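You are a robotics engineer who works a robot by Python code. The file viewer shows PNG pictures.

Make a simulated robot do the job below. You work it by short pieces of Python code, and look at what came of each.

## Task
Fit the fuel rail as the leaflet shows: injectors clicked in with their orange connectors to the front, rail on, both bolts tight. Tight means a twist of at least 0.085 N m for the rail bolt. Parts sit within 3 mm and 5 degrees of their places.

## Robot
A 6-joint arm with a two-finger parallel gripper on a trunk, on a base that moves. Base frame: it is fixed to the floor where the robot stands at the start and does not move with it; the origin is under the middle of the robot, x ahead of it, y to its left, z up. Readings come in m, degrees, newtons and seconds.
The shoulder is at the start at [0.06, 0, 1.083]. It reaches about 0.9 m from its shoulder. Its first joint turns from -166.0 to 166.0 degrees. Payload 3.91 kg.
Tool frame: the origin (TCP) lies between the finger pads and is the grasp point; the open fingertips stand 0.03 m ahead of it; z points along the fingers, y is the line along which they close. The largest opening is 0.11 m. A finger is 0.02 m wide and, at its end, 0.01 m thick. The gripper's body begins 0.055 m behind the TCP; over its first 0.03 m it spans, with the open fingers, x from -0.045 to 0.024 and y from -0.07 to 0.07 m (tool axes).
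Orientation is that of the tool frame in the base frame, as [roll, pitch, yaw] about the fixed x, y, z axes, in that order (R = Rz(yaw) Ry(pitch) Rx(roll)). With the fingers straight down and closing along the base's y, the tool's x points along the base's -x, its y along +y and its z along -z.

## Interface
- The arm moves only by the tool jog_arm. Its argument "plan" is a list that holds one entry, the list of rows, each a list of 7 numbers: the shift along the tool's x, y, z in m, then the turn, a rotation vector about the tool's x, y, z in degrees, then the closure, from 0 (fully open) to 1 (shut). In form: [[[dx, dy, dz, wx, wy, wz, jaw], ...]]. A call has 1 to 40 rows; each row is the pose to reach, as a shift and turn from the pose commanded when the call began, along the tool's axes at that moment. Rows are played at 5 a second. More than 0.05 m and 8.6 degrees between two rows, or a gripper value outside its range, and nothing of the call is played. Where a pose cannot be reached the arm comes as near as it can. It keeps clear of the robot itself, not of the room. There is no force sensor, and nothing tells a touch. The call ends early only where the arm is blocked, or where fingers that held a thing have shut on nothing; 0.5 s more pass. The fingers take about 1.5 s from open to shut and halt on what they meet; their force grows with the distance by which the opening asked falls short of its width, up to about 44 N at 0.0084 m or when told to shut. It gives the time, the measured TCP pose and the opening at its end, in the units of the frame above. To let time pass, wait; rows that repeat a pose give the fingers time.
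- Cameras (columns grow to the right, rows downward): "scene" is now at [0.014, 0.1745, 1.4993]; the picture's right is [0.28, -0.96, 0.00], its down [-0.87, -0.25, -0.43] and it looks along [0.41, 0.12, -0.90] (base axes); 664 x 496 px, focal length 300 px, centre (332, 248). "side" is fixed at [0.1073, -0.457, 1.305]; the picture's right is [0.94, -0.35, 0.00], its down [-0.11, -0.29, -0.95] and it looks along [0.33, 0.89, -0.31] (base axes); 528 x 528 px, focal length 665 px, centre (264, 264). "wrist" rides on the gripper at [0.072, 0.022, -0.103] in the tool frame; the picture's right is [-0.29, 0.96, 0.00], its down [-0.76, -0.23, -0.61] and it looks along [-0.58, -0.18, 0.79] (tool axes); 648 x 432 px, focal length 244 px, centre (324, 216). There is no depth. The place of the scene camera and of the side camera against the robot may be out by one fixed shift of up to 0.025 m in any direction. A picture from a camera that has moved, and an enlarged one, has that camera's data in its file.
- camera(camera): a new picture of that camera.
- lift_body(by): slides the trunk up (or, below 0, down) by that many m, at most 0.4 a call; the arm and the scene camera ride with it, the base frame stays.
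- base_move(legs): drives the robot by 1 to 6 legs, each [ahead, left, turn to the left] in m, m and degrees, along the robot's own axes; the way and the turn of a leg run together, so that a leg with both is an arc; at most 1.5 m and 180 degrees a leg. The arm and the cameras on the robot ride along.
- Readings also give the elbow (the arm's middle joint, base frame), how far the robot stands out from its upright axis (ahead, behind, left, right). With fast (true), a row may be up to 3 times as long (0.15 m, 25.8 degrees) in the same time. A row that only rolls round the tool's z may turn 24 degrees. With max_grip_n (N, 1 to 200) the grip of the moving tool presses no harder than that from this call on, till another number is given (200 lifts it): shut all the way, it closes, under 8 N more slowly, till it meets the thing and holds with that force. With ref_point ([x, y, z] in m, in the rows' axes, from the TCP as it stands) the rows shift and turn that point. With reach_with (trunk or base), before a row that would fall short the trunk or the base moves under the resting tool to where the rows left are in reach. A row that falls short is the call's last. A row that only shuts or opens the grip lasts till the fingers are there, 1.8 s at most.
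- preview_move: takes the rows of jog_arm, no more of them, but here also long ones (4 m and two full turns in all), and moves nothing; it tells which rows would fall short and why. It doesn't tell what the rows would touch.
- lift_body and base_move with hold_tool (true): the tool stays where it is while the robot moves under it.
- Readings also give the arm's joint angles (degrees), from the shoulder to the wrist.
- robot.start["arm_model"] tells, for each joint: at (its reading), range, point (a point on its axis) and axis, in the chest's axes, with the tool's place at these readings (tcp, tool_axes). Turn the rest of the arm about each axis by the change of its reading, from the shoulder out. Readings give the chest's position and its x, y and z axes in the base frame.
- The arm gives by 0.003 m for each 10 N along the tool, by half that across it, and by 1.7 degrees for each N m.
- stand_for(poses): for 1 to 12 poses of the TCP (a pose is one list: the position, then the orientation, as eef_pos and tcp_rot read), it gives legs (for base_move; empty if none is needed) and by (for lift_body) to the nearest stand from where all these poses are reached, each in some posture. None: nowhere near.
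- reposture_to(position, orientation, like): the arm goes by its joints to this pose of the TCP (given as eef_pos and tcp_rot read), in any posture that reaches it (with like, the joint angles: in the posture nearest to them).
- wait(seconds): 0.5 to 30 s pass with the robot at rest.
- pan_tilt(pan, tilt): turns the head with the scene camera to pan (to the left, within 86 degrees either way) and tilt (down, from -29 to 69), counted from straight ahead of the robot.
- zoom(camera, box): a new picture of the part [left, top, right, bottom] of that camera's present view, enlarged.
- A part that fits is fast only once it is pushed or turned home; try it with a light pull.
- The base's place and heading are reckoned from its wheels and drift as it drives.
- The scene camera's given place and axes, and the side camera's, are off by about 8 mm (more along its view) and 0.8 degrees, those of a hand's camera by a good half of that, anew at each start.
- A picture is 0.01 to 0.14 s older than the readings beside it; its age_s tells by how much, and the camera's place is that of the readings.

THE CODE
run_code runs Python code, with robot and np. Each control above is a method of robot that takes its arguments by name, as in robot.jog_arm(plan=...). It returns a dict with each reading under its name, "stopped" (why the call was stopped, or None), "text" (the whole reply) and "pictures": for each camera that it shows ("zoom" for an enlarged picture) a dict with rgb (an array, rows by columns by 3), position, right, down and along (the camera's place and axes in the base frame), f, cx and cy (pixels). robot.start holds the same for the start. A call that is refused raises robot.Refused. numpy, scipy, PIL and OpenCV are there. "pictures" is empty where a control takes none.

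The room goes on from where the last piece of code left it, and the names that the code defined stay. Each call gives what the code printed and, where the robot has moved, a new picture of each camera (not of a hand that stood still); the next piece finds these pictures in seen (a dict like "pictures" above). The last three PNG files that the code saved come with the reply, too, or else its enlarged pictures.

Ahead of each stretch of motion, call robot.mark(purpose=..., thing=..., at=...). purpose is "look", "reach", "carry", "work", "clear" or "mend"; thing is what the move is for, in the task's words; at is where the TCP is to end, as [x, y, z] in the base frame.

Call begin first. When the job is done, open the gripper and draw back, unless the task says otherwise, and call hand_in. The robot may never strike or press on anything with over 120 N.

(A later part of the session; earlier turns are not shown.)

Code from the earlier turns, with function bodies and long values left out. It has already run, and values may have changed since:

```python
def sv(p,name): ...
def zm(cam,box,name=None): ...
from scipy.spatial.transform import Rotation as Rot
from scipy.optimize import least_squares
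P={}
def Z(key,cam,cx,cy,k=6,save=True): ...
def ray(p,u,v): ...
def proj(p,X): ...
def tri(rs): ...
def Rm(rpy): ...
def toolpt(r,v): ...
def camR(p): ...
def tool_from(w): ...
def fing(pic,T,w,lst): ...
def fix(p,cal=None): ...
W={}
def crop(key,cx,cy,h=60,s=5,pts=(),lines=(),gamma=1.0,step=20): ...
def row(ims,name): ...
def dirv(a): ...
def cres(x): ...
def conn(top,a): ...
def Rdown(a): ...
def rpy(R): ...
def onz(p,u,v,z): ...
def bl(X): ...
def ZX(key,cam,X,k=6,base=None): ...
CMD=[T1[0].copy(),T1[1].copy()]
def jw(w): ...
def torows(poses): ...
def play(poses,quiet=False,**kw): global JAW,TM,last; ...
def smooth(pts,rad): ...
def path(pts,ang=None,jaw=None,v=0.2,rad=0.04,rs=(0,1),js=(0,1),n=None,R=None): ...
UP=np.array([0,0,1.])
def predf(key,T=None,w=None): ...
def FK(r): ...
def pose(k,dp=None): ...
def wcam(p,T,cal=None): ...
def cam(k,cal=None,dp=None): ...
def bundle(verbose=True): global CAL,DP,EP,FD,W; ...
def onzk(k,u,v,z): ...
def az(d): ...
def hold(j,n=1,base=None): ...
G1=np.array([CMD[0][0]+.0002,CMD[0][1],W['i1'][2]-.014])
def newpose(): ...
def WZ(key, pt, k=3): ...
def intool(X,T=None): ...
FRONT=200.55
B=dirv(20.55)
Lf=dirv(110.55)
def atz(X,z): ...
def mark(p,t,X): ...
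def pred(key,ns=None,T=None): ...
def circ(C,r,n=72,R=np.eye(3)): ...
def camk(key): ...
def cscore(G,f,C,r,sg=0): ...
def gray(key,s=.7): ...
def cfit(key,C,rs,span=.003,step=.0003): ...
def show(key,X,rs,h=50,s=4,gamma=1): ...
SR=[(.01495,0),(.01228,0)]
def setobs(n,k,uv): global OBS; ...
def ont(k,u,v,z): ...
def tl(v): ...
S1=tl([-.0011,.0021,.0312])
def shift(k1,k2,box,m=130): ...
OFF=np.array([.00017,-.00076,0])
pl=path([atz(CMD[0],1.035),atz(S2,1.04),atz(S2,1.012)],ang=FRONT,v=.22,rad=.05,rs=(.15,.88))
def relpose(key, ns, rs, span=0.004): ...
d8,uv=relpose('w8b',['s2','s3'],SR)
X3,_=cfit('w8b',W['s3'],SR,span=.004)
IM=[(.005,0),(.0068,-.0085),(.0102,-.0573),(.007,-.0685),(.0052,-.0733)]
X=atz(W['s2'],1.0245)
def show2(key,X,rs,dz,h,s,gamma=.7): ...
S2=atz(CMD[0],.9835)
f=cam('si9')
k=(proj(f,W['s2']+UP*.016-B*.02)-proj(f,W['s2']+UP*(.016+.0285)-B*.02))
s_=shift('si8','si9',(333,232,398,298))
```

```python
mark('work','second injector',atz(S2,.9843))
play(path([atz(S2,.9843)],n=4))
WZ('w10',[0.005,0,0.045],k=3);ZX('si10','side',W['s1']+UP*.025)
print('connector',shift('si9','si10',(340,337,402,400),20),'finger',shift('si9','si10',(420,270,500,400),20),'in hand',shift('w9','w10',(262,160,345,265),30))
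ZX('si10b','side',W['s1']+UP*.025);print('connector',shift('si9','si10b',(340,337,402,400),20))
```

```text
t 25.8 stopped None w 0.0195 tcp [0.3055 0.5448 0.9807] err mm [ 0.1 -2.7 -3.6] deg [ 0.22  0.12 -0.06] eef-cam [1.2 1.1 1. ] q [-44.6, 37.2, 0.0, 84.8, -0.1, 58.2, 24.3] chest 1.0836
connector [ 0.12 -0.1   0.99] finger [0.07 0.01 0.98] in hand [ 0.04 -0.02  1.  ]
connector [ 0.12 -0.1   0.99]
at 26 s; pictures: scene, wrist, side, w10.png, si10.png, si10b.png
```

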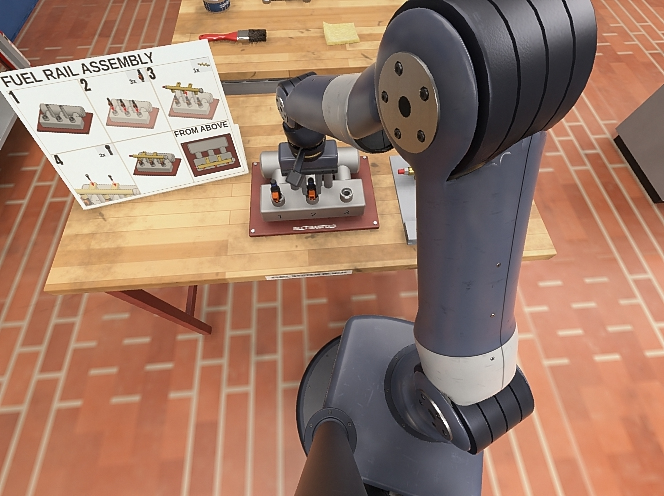

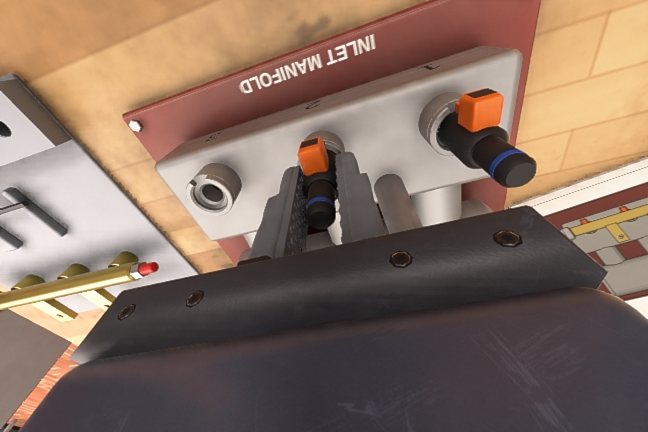

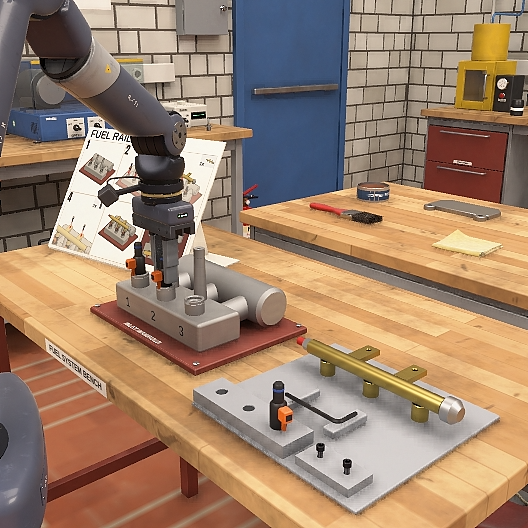

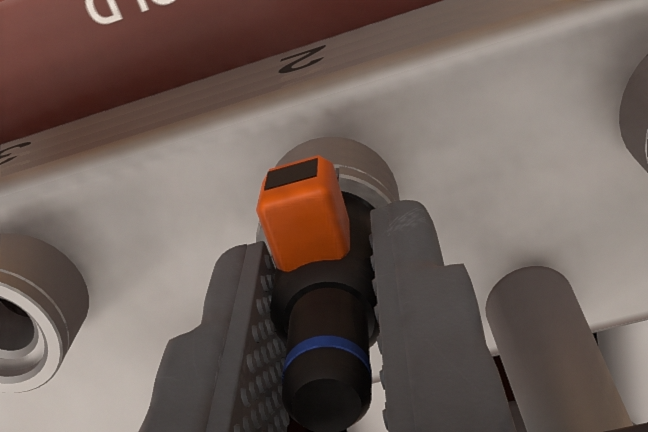

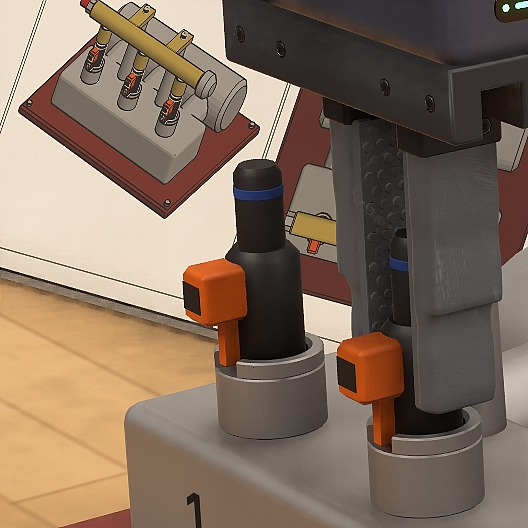

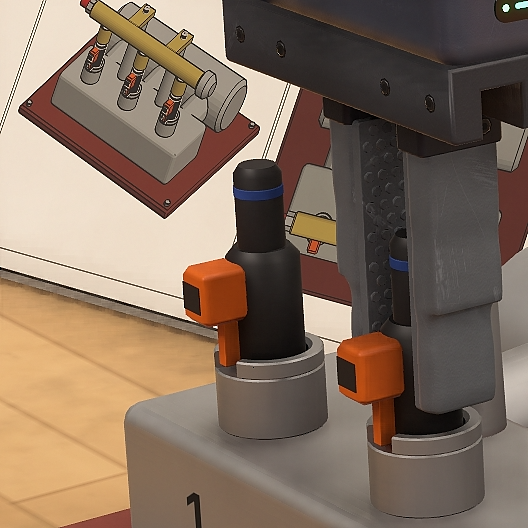

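```python
mark('clear','second injector',atz(S2,.983))
play([(atz(S2,.983),CMD[1].copy(),1.0),(atz(S2,.983),CMD[1].copy(),jw(.044))])
WZ('w11',[0.005,0,0.045],k=3);ZX('si11','side',W['s1']+UP*.025)
print('connector',shift('si9','si11',(345,342,398,395),20))
```

```text
t 26.7 stopped None w 0.0436 tcp [0.3064 0.546  0.9834] err mm [ 1.  -1.5  0.4] deg [ 0.17  0.08 -0.04] eef-cam [ 0.6  2.8 -1.3] q [-44.7, 37.2, 0.0, 84.3, -0.1, 58.6, 24.4] chest 1.0839
connector [ 0.04 -0.07  0.98]
at 27 s; pictures: scene, wrist, side, w11.png, si11.png
```

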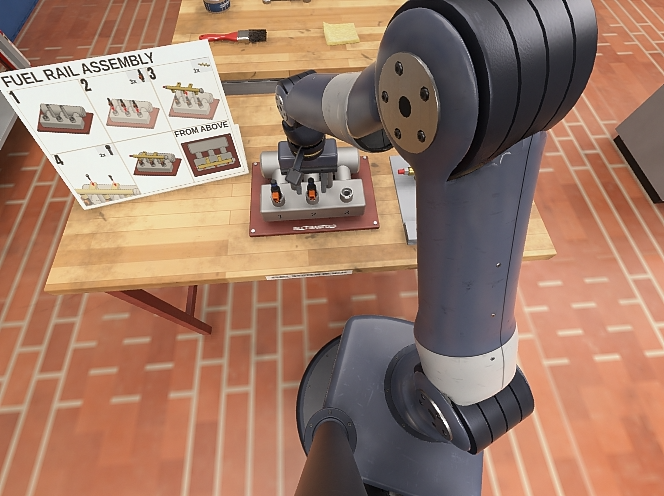

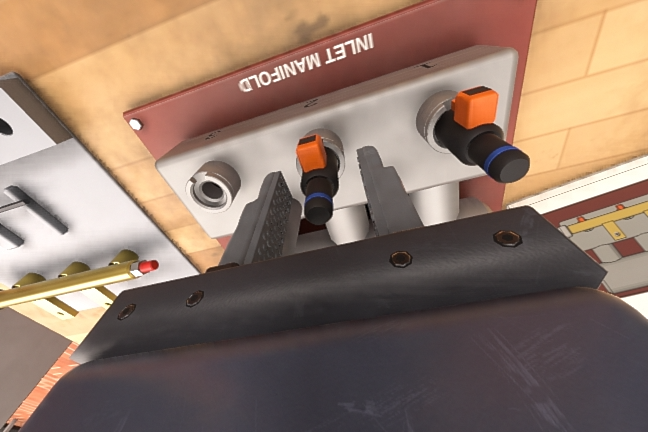

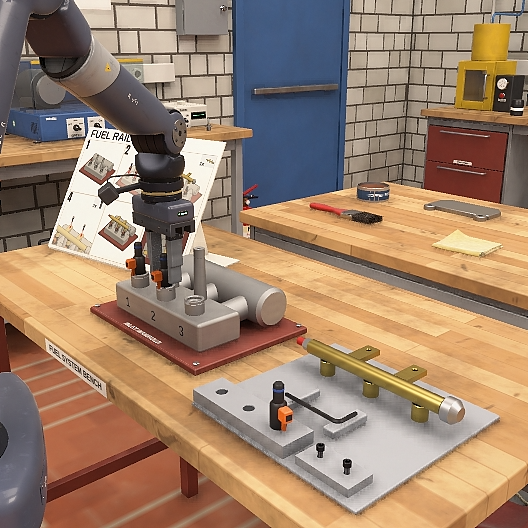

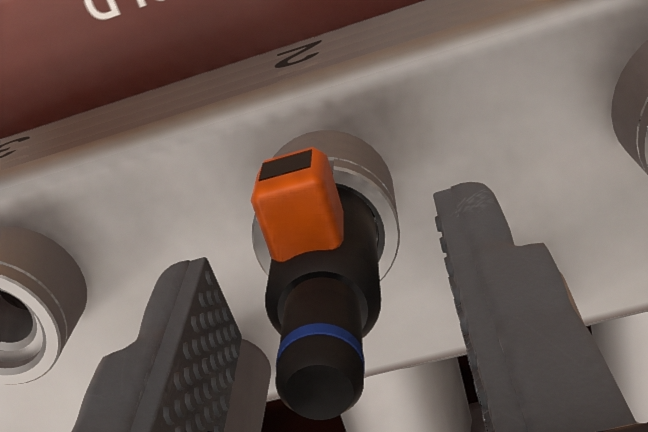

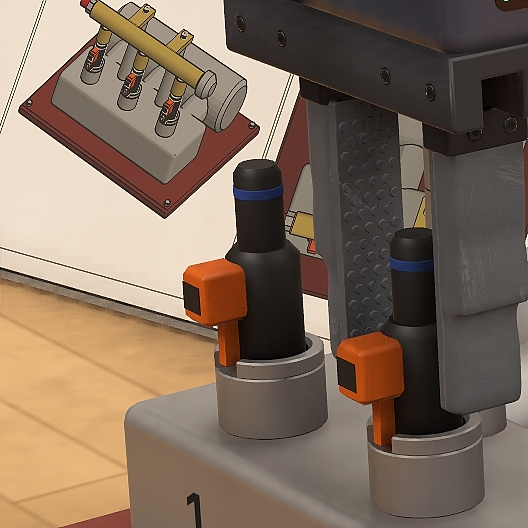

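```python
pred('si11');print(last['text'])
WZ('w11b',intool(W['s3']),k=4)
X3,_=cfit('w11b',W['s3'],SR,span=.005);print((X3-W['s3'])*1e3)
print('in hand conn',shift('w9','w11',(262,160,345,265),30),'top',shift('w9','w11',(290,330,368,425),30),'finger',shift('si9','si11',(425,290,485,410),60))
ZX('sc11','scene',W['s1']+UP*.01-Lf*.06);pred('sc11');print((cfit('sc11',W['s3'],SR)[0]-W['s3'])*1e3)
row([crop('si11',455,405,h=30,s=8,gamma=.7),show('si11',atz(W['s2'],.9957),IM[:2],h=30,s=8,gamma=.6),show2('sc11',atz(W['s2'],.9957),IM[:2],-.025,80,3)],'a.png')
```

```text
si11 {'p1': (455.0, 133.6), 's1': (269.1, 345.6), 's2': (424.0, 418.9)}
  fingers {(1, 1): (346.3, 370.7), (-1, 1): (406.4, 355.5), (1, -1): (437.8, 413.7), (-1, -1): (498.7, 397.5)}
t: 26.7
eef_pos: [0.307, 0.5488, 0.9821]
tcp_rot: [-179.8, -0.2, -159.4]
width: 0.0436
joint angles: [-44.7, 37.2, 0.0, 84.3, -0.1, 58.6, 24.4]
elbow: [0.1161, 0.3578, 1.3907]
joints allow a turn about the tool's z of: [140.0, -190.0]
trunk travel left (down, up): [-0.523, 0.067]
robot x, y, heading: [-0.0808, 0.2173, 0.1]
stands out: [0.45, 0.296, 0.39, 0.296]
chest position: [-0.0843, 0.2184, 1.0839]
chest axes: [[1.0, 0.0036, -0.0005], [-0.0036, 1.0, -0.0012], [0.0005, 0.0012, 1.0]]
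head pan, tilt: [16.0, 64.5]
[-2.12872227 -0.08788306  0.        ]
in hand conn [-5.75 -9.02  0.9 ] top [ -7.44 -12.98   0.96] finger [20.72  1.78  0.79]
sc11 {'p1': (260.7, 72.4), 'p2': (481.6, 60.2), 's1': (177.9, 274.8), 's2': (386.5, 262.0), 's3': (593.2, 249.3)}
  fingers {(1, 1): (325.6, 271.0), (-1, 1): (323.8, 229.2), (1, -1): (444.7, 263.7), (-1, -1): (441.5, 222.0)}
[-0.01721667 -0.16044327  0.        ]
at 27 s; pictures: w11b.png, sc11.png, a.png
```

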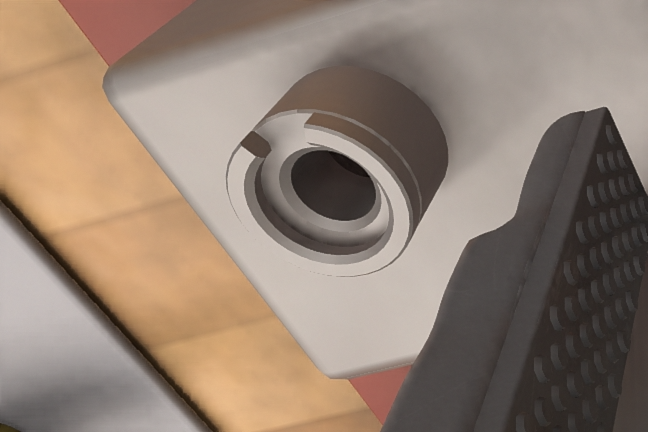

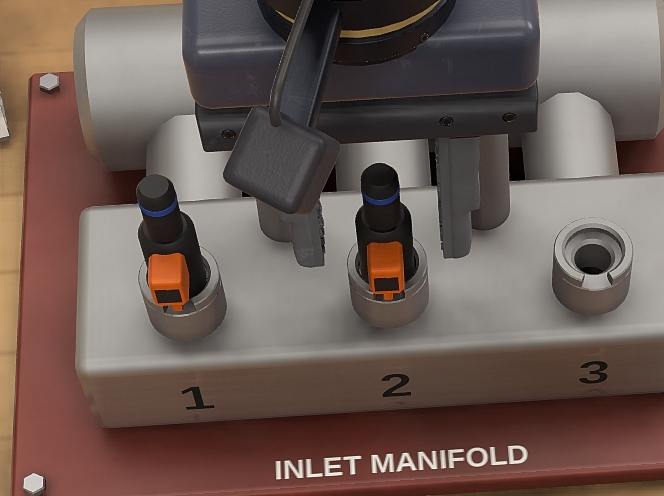

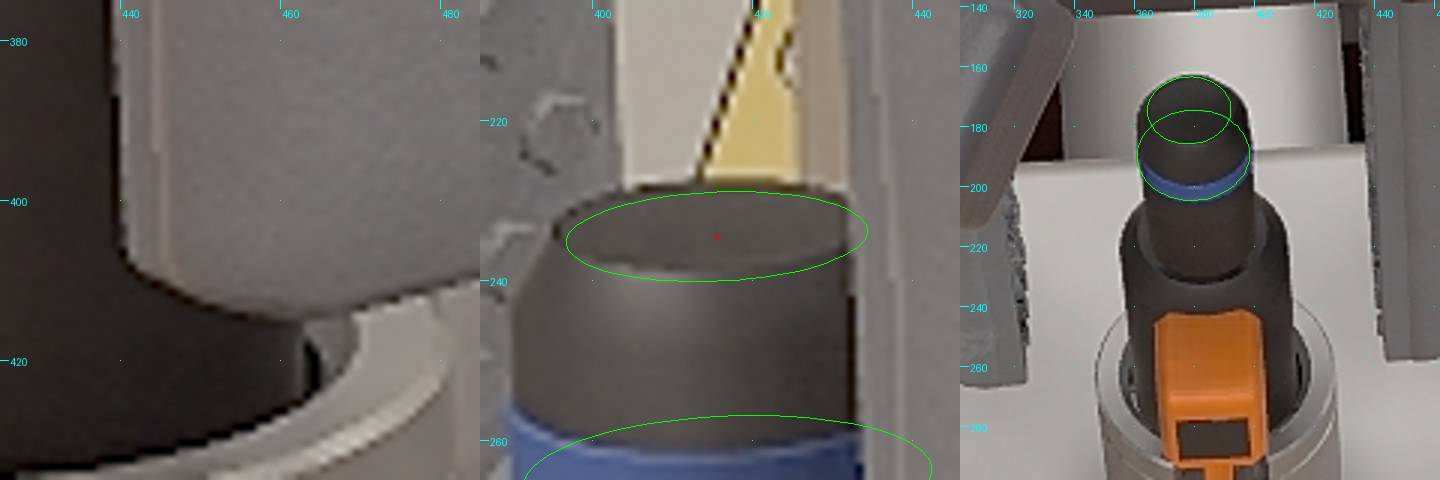

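```python
GR=atz(W['s1']+[-.0003,.0002,0],.984)
mark('mend','first injector',GR)
pl=path([atz(CMD[0],1.05),atz(GR,1.05),GR],v=.16,rad=.02);print(len(pl))
pl+=hold(1,1,pl[-1]);play(pl)
WZ('w12',[0.005,0,0.045],k=3);ZX('si12','side',W['s1']+UP*.025);pred('si12')
print('inj1',shift('si7','si12',(187,265,242,322),20),'inj2',shift('si11','si12',(345,342,398,395),20),'in hand conn',shift('w5','w12',(262,160,345,265),30),'top',shift('w5','w12',(284,325,372,425),30))
```

```text
10
t 29.9 stopped None w 0.0197 tcp [0.2764 0.6213 0.9832] err mm [-0.6 -1.1 -0.8] deg [0.08 0.22 0.01] eef-cam [0.8 1.1 0.9] q [-53.1, 42.0, 0.0, 75.9, 0.0, 62.3, 32.7] chest 1.0839
si12 {'p1': (455.0, 133.6), 's1': (269.1, 345.6), 's2': (424.0, 418.9)}
  fingers {(1, 1): (216.7, 307.3), (-1, 1): (275.8, 293.4), (1, -1): (255.6, 325.5), (-1, -1): (315.0, 311.2)}
inj1 [-0.97 -0.25  0.81] inj2 [ 0.17 -0.07  0.82] in hand conn [ 0.28 -0.09  0.95] top [ 5.85 -3.14  0.92]
at 30 s; pictures: scene, wrist, side, w12.png, si12.png
```

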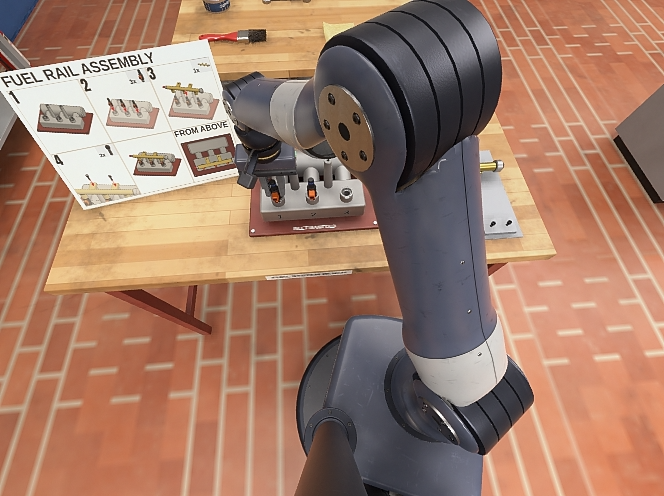

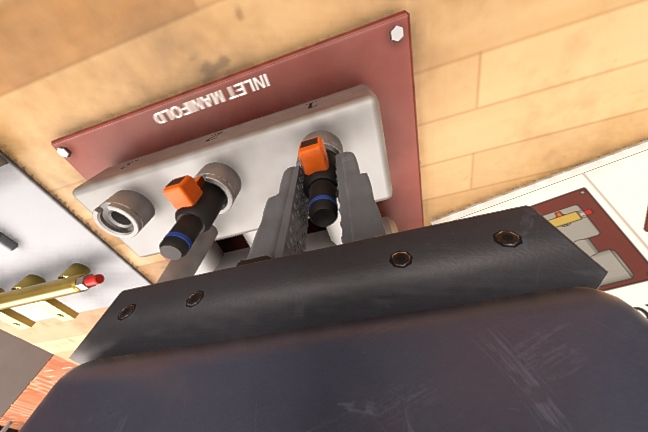

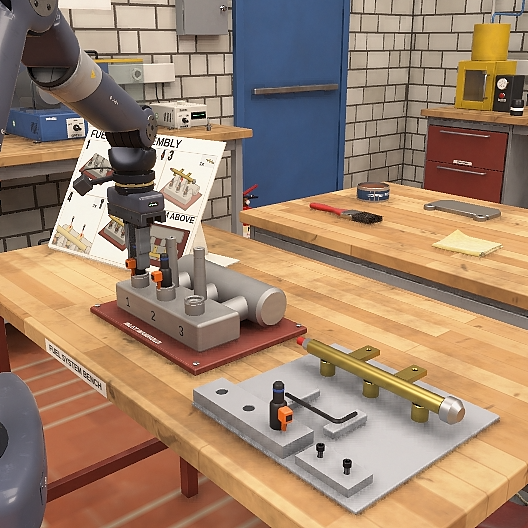

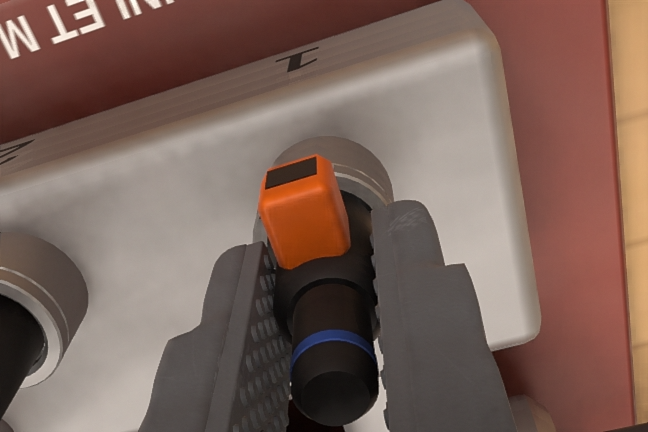

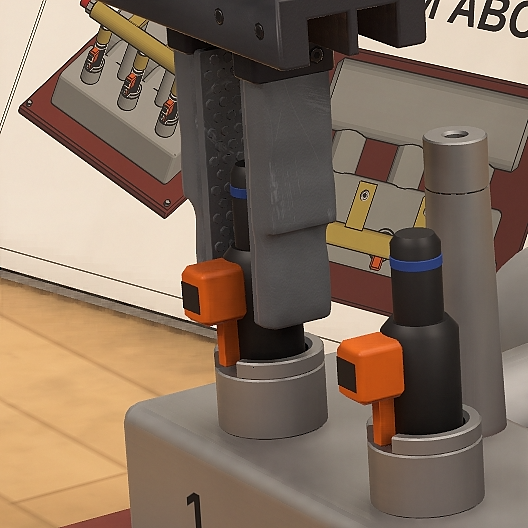

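```python
H1=CMD[0]-Lf*.0008+B*.0003+UP*.022
mark('mend','first injector',H1)
play(path([H1],n=5))
WZ('w13',[0.005,0,0.045],k=3);ZX('si13','side',W['s1']+UP*.025);ZX('sc13','scene',W['s1']+UP*.01-Lf*.06)
print('inj1',shift('si7','si13',(187,265,242,322),100),'in hand conn',shift('w5','w13',(262,160,345,265),30),'top',shift('w5','w13',(284,325,372,425),30))
zt=.9971+.022;X=atz(W['s1'],zt)
row([show2('si13',X,IM+[(.015,W['s2'][2]-zt)],-.066,60,5),show2('sc13',X,IM+[(.015,W['s2'][2]-zt)],-.04,100,3)],'a.png')
```

```text
t 31.2 stopped None w 0.0197 tcp [0.2748 0.6199 1.0066] err mm [-2.7 -1.8  0.6] deg [-0.07  0.18  0.06] eef-cam [ 2.   2.4 -0.1] q [-52.9, 40.0, 0.0, 75.1, 0.2, 65.1, 32.5] chest 1.0839
inj1 [ -6.94 -70.1    0.77] in hand conn [ 0.28 -0.08  0.92] top [ 4.78 -2.88  0.92]
at 31 s; pictures: scene, wrist, side, si13.png, sc13.png, a.png
```

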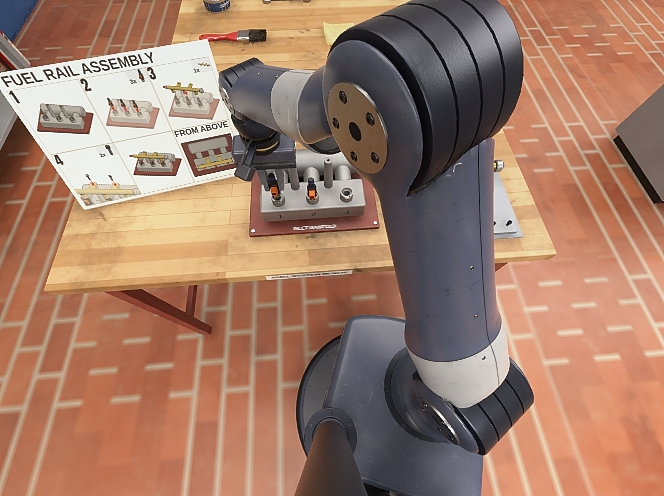

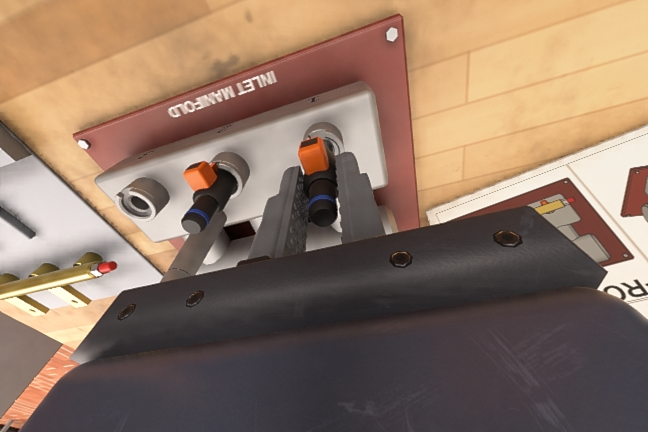

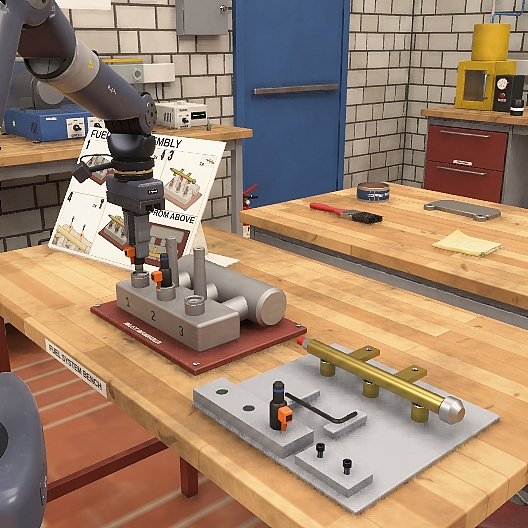

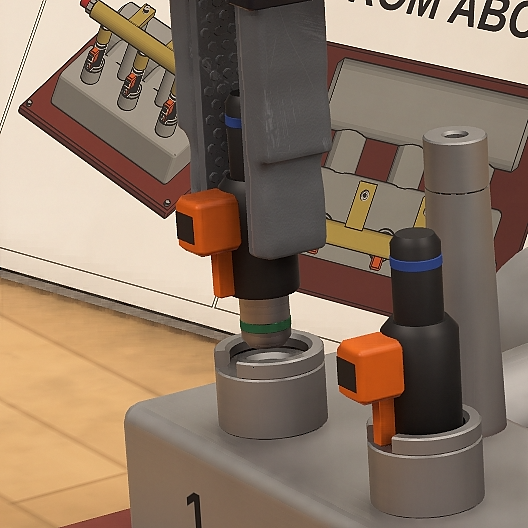

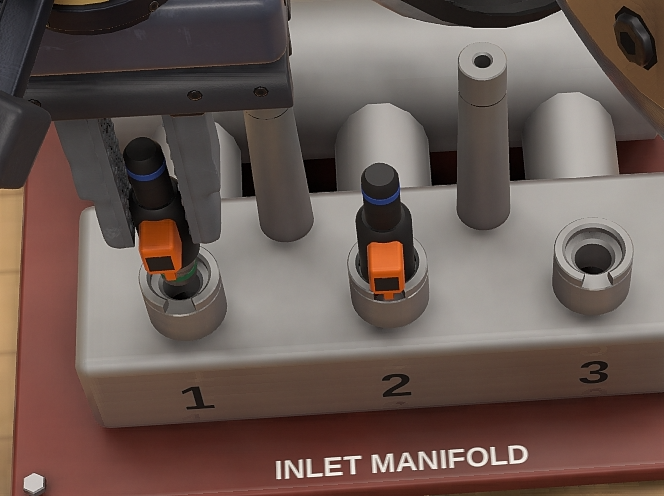

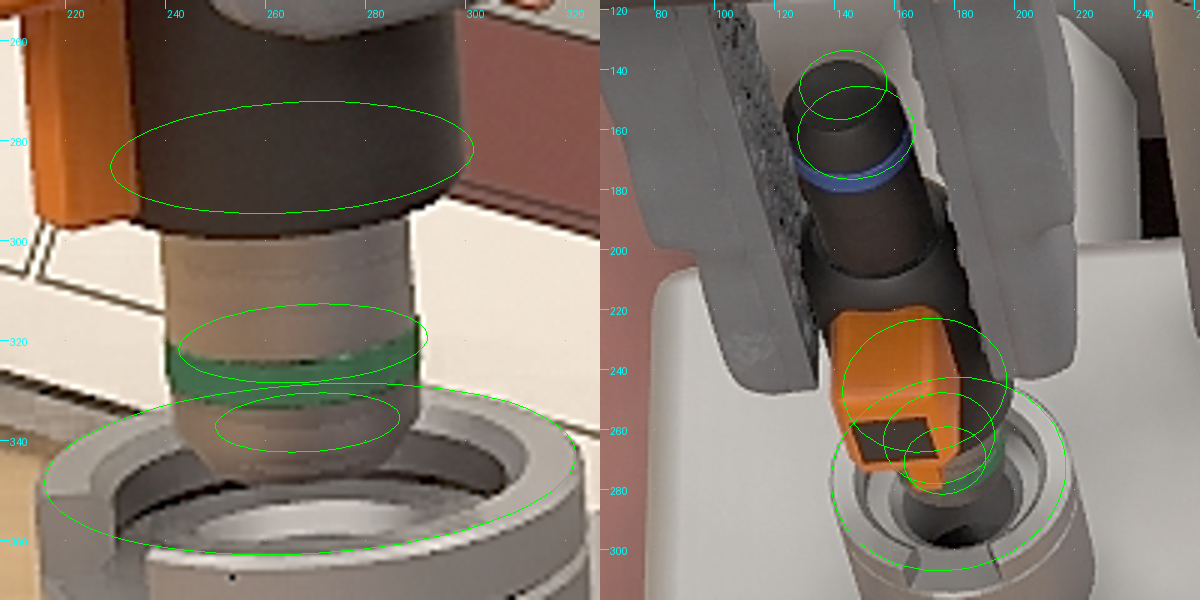

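```python
ax=np.array([-.25,-.8,35]);ax/=np.linalg.norm(ax)
Rn=CMD[1]@Rot.from_rotvec(np.cross(ax,[0,0,1])).as_matrix();print(Rn@ax)
piv=np.array([0,0,.021]);Pn=tl(piv)-Rn@piv+B*.0005+Lf*.0001
S1=atz(Pn,.9835)
mark('mend','first injector',S1)
play(path([S1-UP*.0075],R=Rn,rs=(0,.3),n=8))
WZ('w14',[0.005,0,0.045],k=3);ZX('si14','side',W['s1']+UP*.025);ZX('sc14','scene',W['s1']+UP*.01-Lf*.06)
print('inj1 against first seat',shift('si5','si14',(187,268,246,328),20),'in hand conn',shift('w13','w14',(262,160,345,265),30),'top',shift('w13','w14',(290,325,378,425),30))
```

```text
[ 1.40527689e-06 -1.80489608e-06 -1.00000000e+00]
t 33.1 stopped None w 0.0196 tcp [0.2768 0.6197 0.9826] err mm [-1.4 -1.8  6.6] deg [-0.04  0.14 -0.02] eef-cam [1.7 1.  0.1] q [-52.3, 42.0, 0.0, 76.2, 1.5, 61.6, 31.2] chest 1.0826
inj1 against first seat [0.13 0.04 0.99] in hand conn [ 0.08 -0.64  0.89] top [-1.1  -1.27  0.93]
at 33 s; pictures: scene, wrist, side, w14.png, si14.png, sc14.png
```

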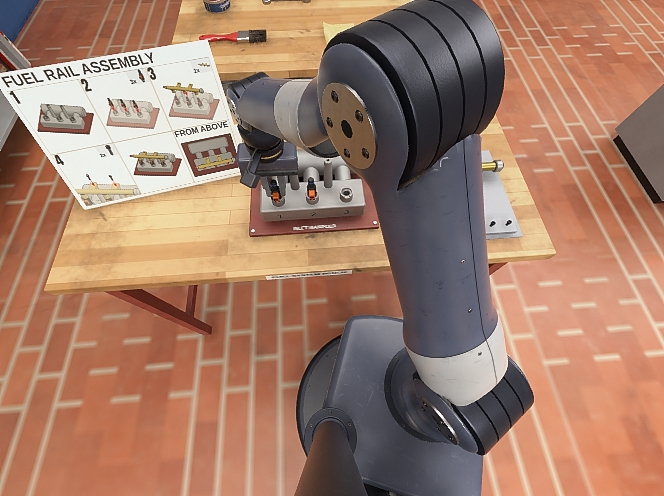

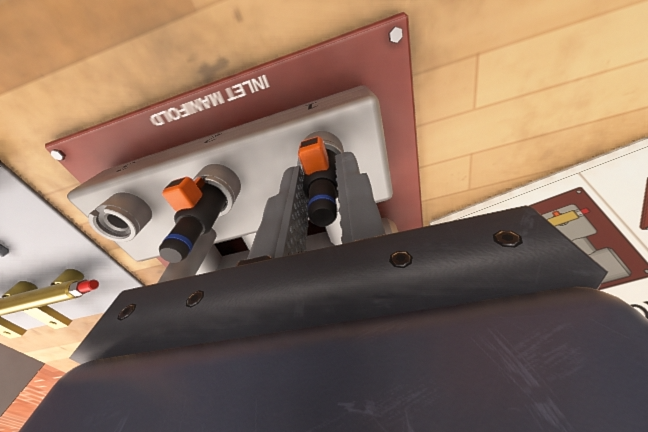

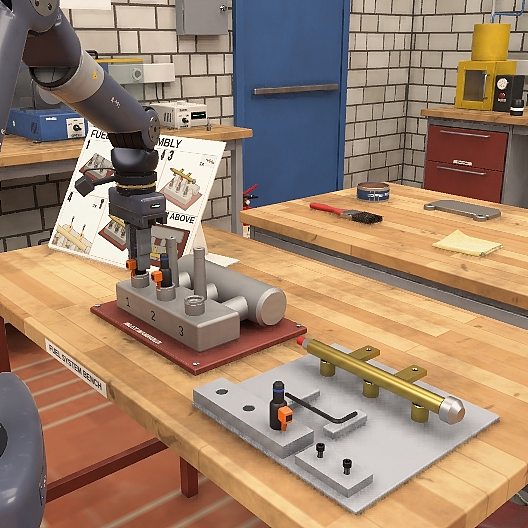

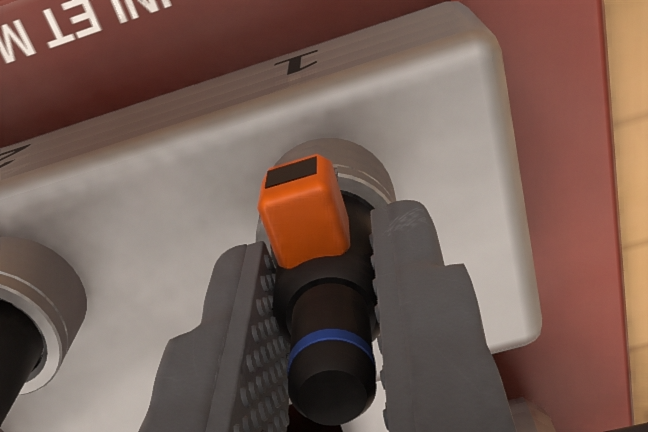

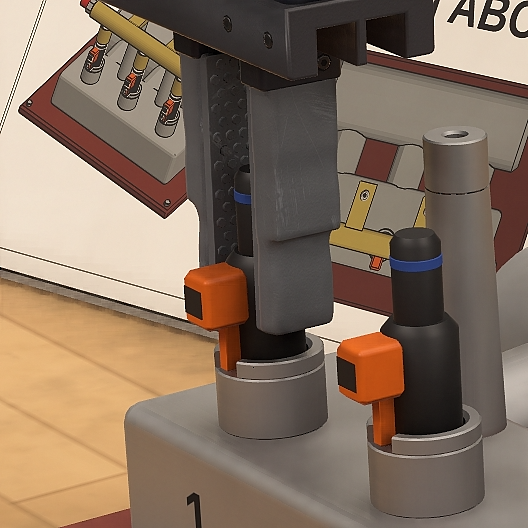

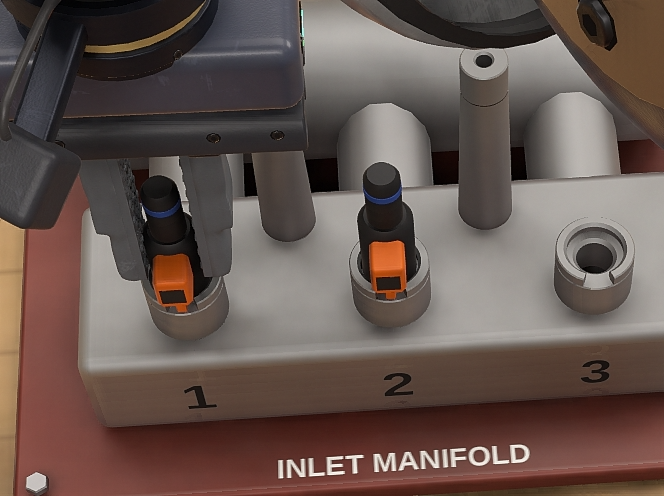

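```python
mark('work','first injector',atz(S1,.984))
play(path([atz(S1,.984)],n=3))
ZX('si15','side',W['s1']+UP*.025);s_=shift('si14','si15',(190,272,242,322),20);print('pull',s_)
if abs(s_[1])<.5:
    mark('clear','first injector',atz(S1,.9825))
    play([(atz(S1,.9825),CMD[1].copy(),1.0),(atz(S1,.9825),CMD[1].copy(),jw(.044))])
    ZX('si16','side',W['s1']+UP*.025);print('released',shift('si14','si16',(190,272,242,322),20))
    WZ('w16',[0.005,0,0.045],k=3);print('in hand conn',shift('w14','w16',(262,160,345,265),30),'top',shift('w14','w16',(290,325,378,425),30))
```

```text
t 33.9 stopped None w 0.0196 tcp [0.2768 0.6197 0.9827] err mm [-1.5 -1.9 -1.3] deg [ 0.02  0.2  -0.04] eef-cam [1.8 1.  0. ] q [-52.3, 41.9, 0.0, 76.3, 1.5, 61.7, 31.2] chest 1.0823
pull [ 0.02 -0.07  0.99]
t 34.8 stopped None w 0.044 tcp [0.2791 0.6214 0.9808] err mm [ 0.8 -0.2 -1.7] deg [ 0.05  0.19 -0.12] eef-cam [1.3 1.  1.6] q [-52.3, 42.2, 0.0, 76.0, 1.5, 61.7, 31.1] chest 1.0826
released [-0.08  0.01  0.98]
in hand conn [-7.39 -7.16  0.92] top [-6.56 -3.73  0.96]
at 35 s; pictures: scene, wrist, side, si15.png, si16.png, w16.png
```

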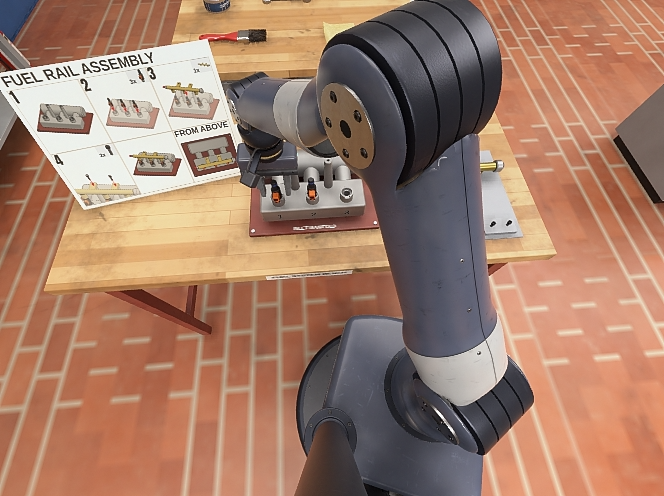

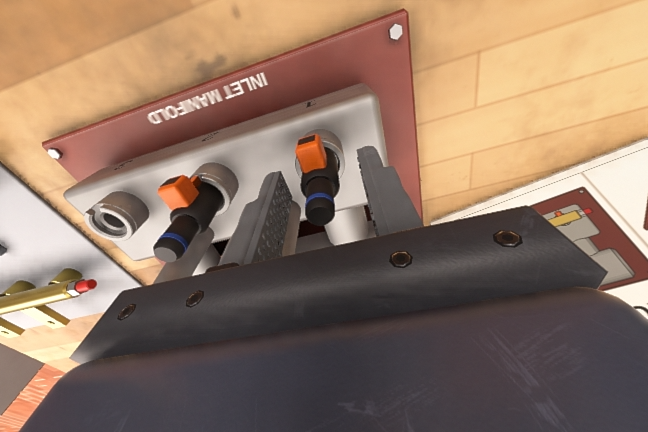

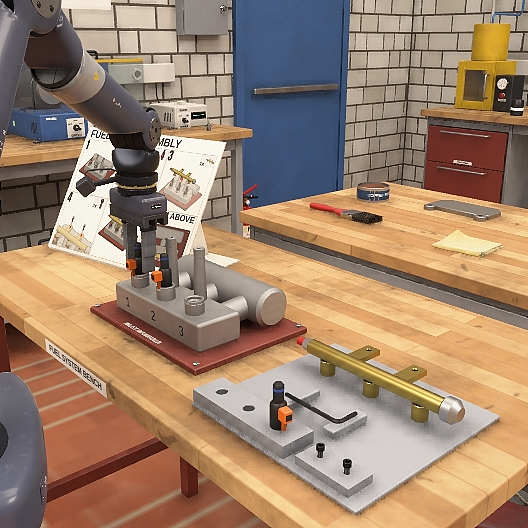

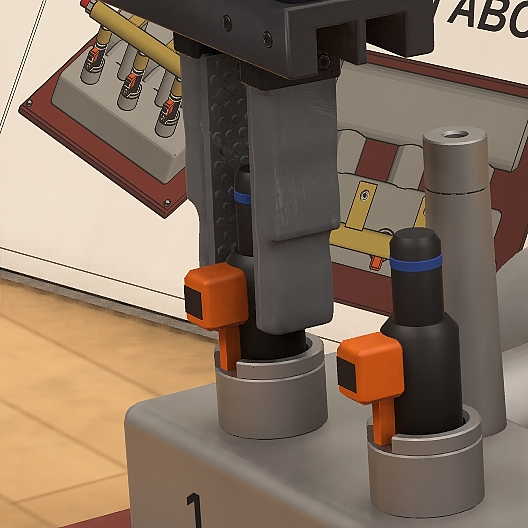

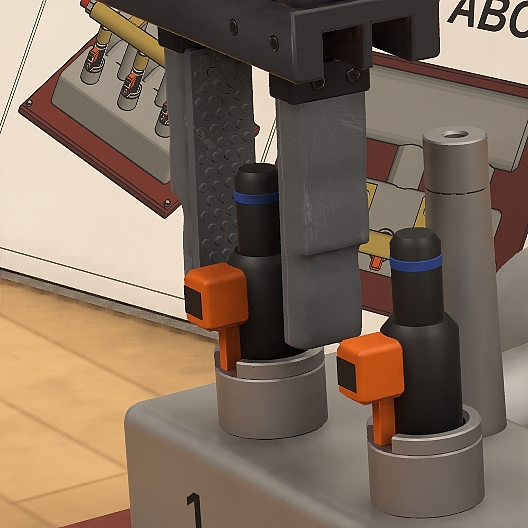

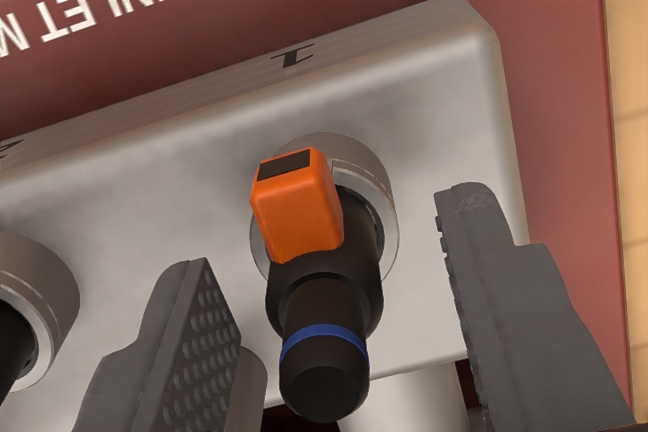

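```python
G3=atz(W['i3']+OFF,G1[2])
mark('reach','third injector',G3)
pl=path([atz(CMD[0],1.07),atz(G3,1.045),G3],ang=280.3,v=.24,rad=.045,rs=(.22,.8));print(len(pl))
pl+=hold(1,1,pl[-1])
print(robot.preview_move(plan=[torows(pl)])['text'])
play(pl)
WZ('w17',[0.005,0,0.045],k=3);ZX('si17','side',W['s1']+UP*.025);ZX('sc17','scene',W['s1']+UP*.01-Lf*.06)
print('inj1',shift('si16','si17',(190,272,242,322),20),'inj2',shift('si11','si17',(345,342,398,395),20),'in hand conn',shift('w5','w17',(262,160,345,265),30),'top',shift('w5','w17',(284,325,372,425),30))
```

```text
25
every row is in reach
t 40.8 stopped None w 0.0199 tcp [0.3571 0.18   0.9279] err mm [-0.5 -0.6  1.7] deg [-0.34  0.05 -0.04] eef-cam [ 0.3  0.  -0.4] q [5.7, 34.0, 0.0, 103.6, -0.3, 42.5, -105.6] chest 1.0823
inj1 [ 0.1  -0.04  0.87] inj2 [ 0.08 -0.04  0.86] in hand conn [1.6  5.69 0.9 ] top [5.46 2.95 0.79]
at 41 s; pictures: scene, wrist, side, w17.png, si17.png, sc17.png
```

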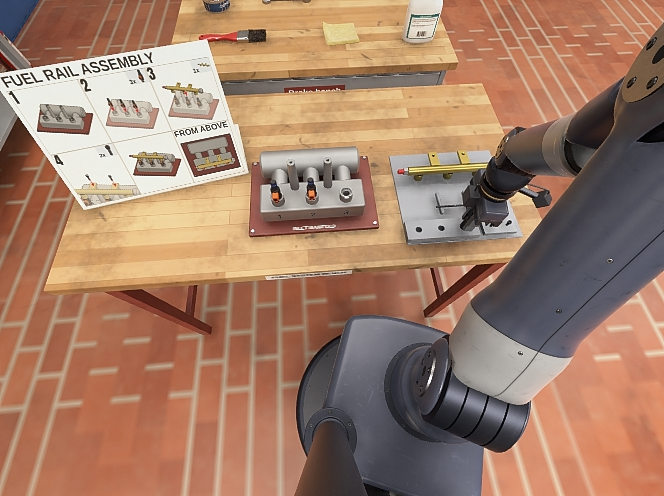

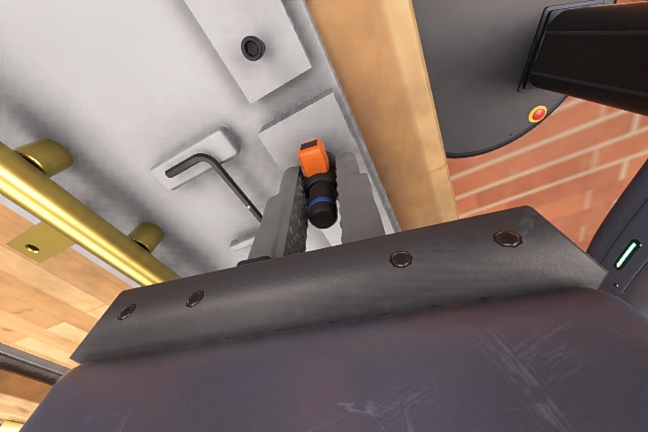

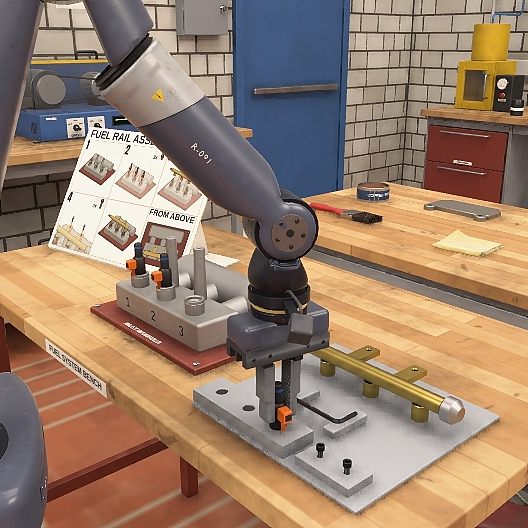

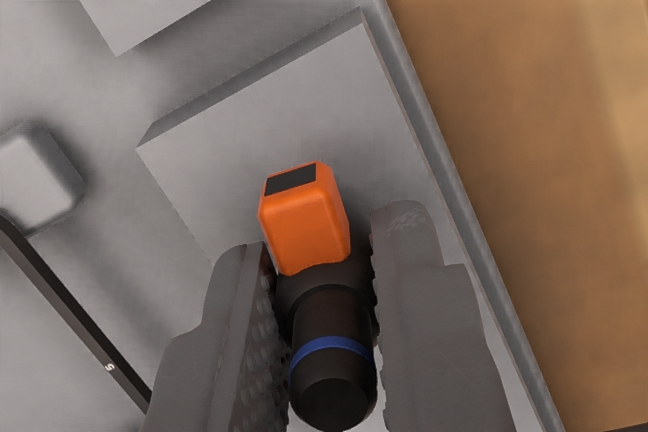

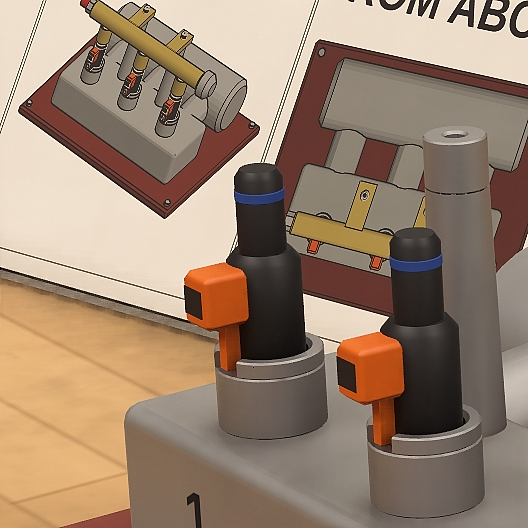

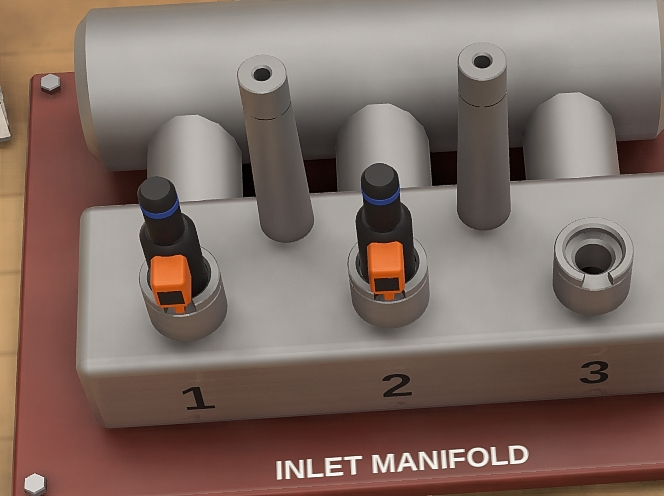

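```python
WZ('w17b',intool(W['b1']),k=6);WZ('w17c',intool(W['h2']-B*.04),k=2.5)
S3=atz(W['s3'],.9835)+[-.0004,-.0002,0]
mark('carry','third injector',S3)
pl=path([atz(CMD[0],1.035),atz(S3,1.04),atz(S3,1.012)],ang=FRONT,v=.22,rad=.05,rs=(.15,.9));print(len(pl))
play(pl)
WZ('w18',[0.005,0,0.045],k=3);ZX('si18','side',W['s3']+UP*.03);ZX('sc18','scene',W['s1']+UP*.01-Lf*.08)
print('in hand conn',shift('w5','w18',(262,160,345,265),30),'top',shift('w5','w18',(284,325,372,425),30));pred('si18')
zt=1.0245;X=atz(W['s3'],zt)
row([show2('si18',X,IM+[(.015,W['s2'][2]-zt)],-.066,60,5),show2('si18',X,IM,-.005,40,5),show2('sc18',X,IM+[(.015,W['s2'][2]-zt)],-.04,100,3)],'a.png')
```

```text
20
t 45.2 stopped None w 0.0199 tcp [0.3326 0.4721 1.0129] err mm [-0.6  0.3  0.9] deg [-0.16  0.25 -0.21] eef-cam [ 0.8  0.1 -0.8] q [-35.1, 31.0, 0.0, 88.7, 0.2, 60.5, 14.5] chest 1.0817
in hand conn [1.67 6.09 0.87] top [4.75 3.26 0.8 ]
si18 {'p1': (125.0, 7.6), 'p2': (292.8, 71.4), 's2': (94.0, 292.9), 's3': (266.1, 374.4)}
  fingers {(1, 1): (204.6, 229.9), (-1, 1): (266.9, 213.7), (1, -1): (253.5, 251.3), (-1, -1): (316.2, 234.6)}
at 45 s; pictures: scene, wrist, side, si18.png, sc18.png, a.png
```

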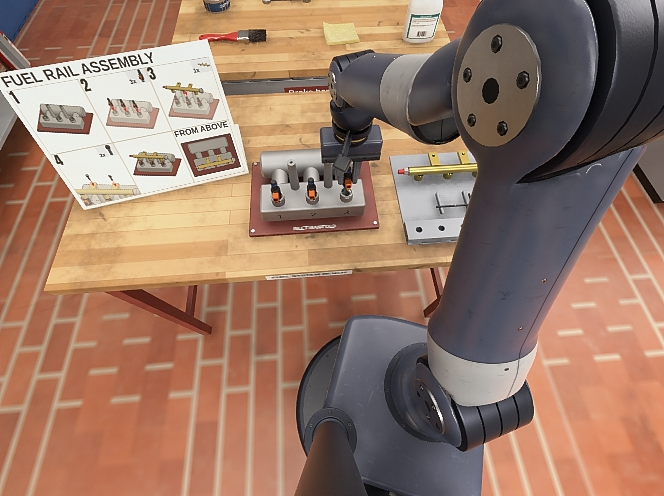

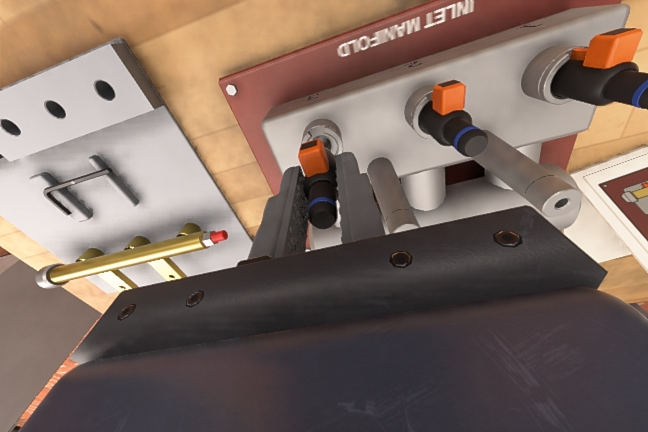

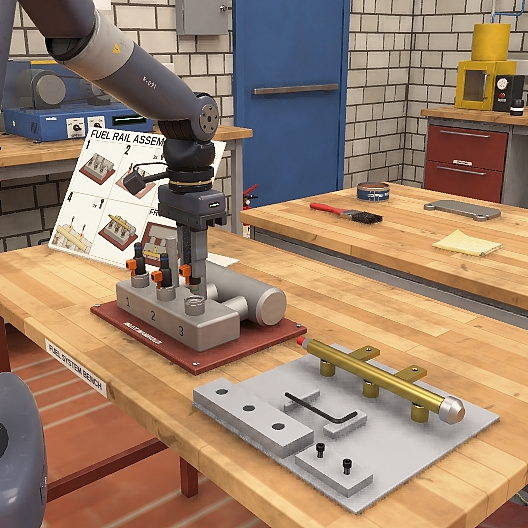

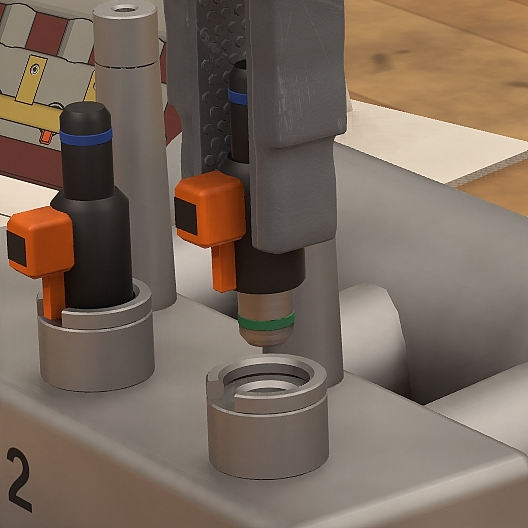

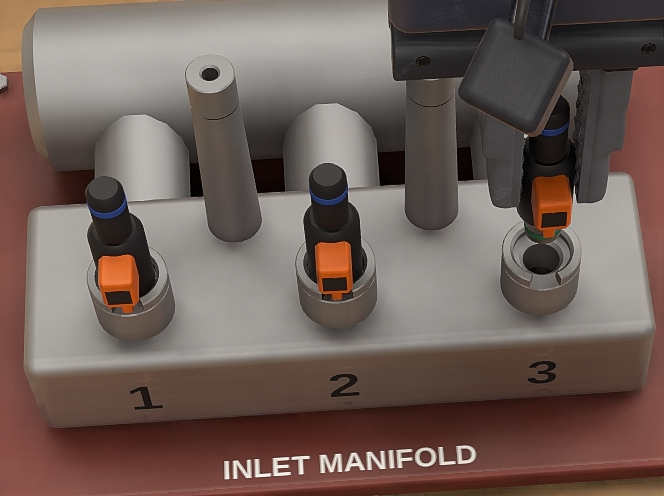

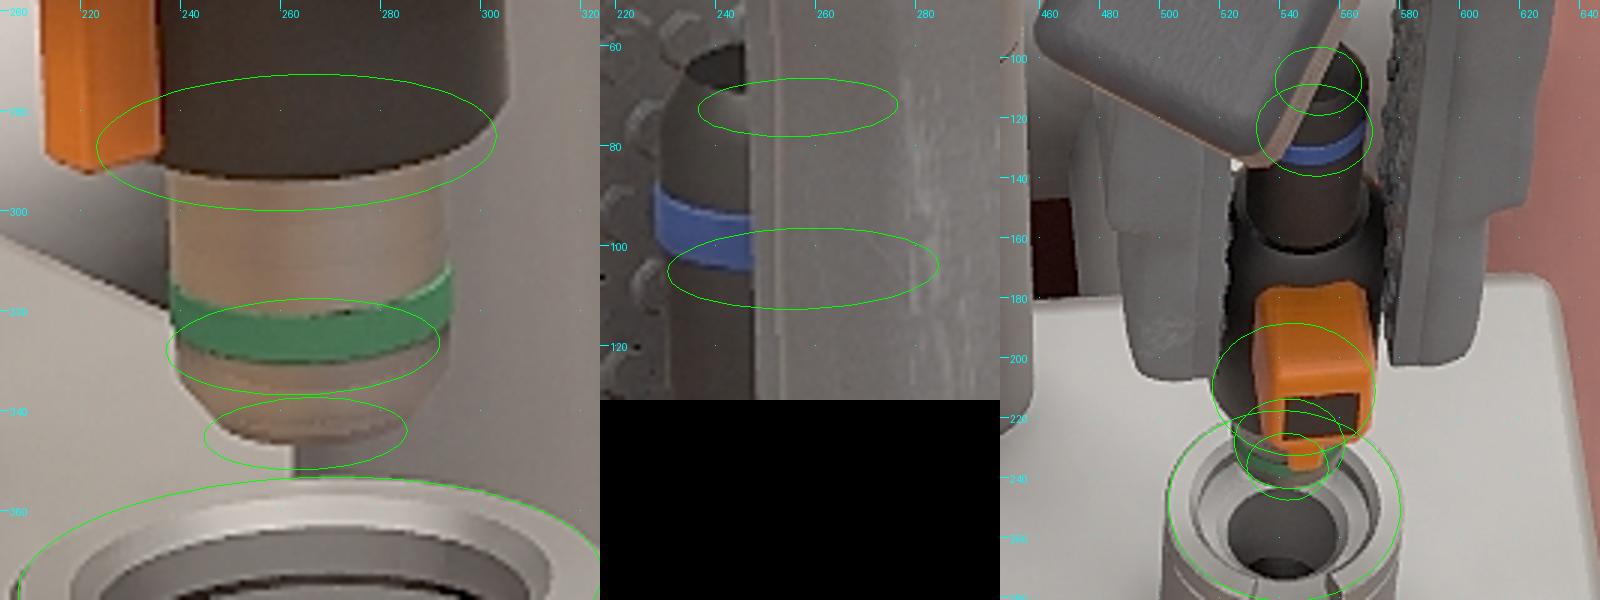

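```python
ax=np.array([-.35,-.5,35]);ax/=np.linalg.norm(ax)
Rn=CMD[1]@Rot.from_rotvec(np.cross(ax,[0,0,1])).as_matrix()
piv=np.array([0,0,.05]);Pn=tl(piv)-Rn@piv-B*.0006
S3=atz(Pn,.9816)
mark('work','third injector',S3)
play(path([S3-UP*.0075],R=Rn,rs=(0,.3),n=9))
WZ('w19',[0.005,0,0.045],k=3);ZX('si19','side',W['s3']+UP*.03)
f=cam('si19');k=(proj(f,W['s3']+UP*.016-B*.02)-proj(f,W['s3']+UP*(.016+.0304)-B*.02));s_=shift('si18','si19',(178,175,244,245));print(s_,k,'top z',1.0262-.0304*s_[1]/k[1])
print('in hand conn',shift('w18','w19',(262,165,345,270),30))
row([crop('si19',240,385,h=40,s=8,gamma=.7),crop('si19',70,300,h=40,s=8,gamma=.7)],'a.png')
```

```text
t 47.1 stopped None w 0.0199 tcp [0.3328 0.4707 0.9812] err mm [-0.6 -0.3  7.1] deg [-0.02  0.03 -0.22] eef-cam [1.  0.8 1.9] q [-34.5, 34.2, 0.0, 90.1, 1.2, 56.3, 13.3] chest 1.0817
[  3.92 113.73   0.95] [  4.1808229  113.18275987] top z 0.9956530155998796
in hand conn [-0.07 -0.31  0.91]
at 47 s; pictures: scene, wrist, side, w19.png, si19.png, a.png
```

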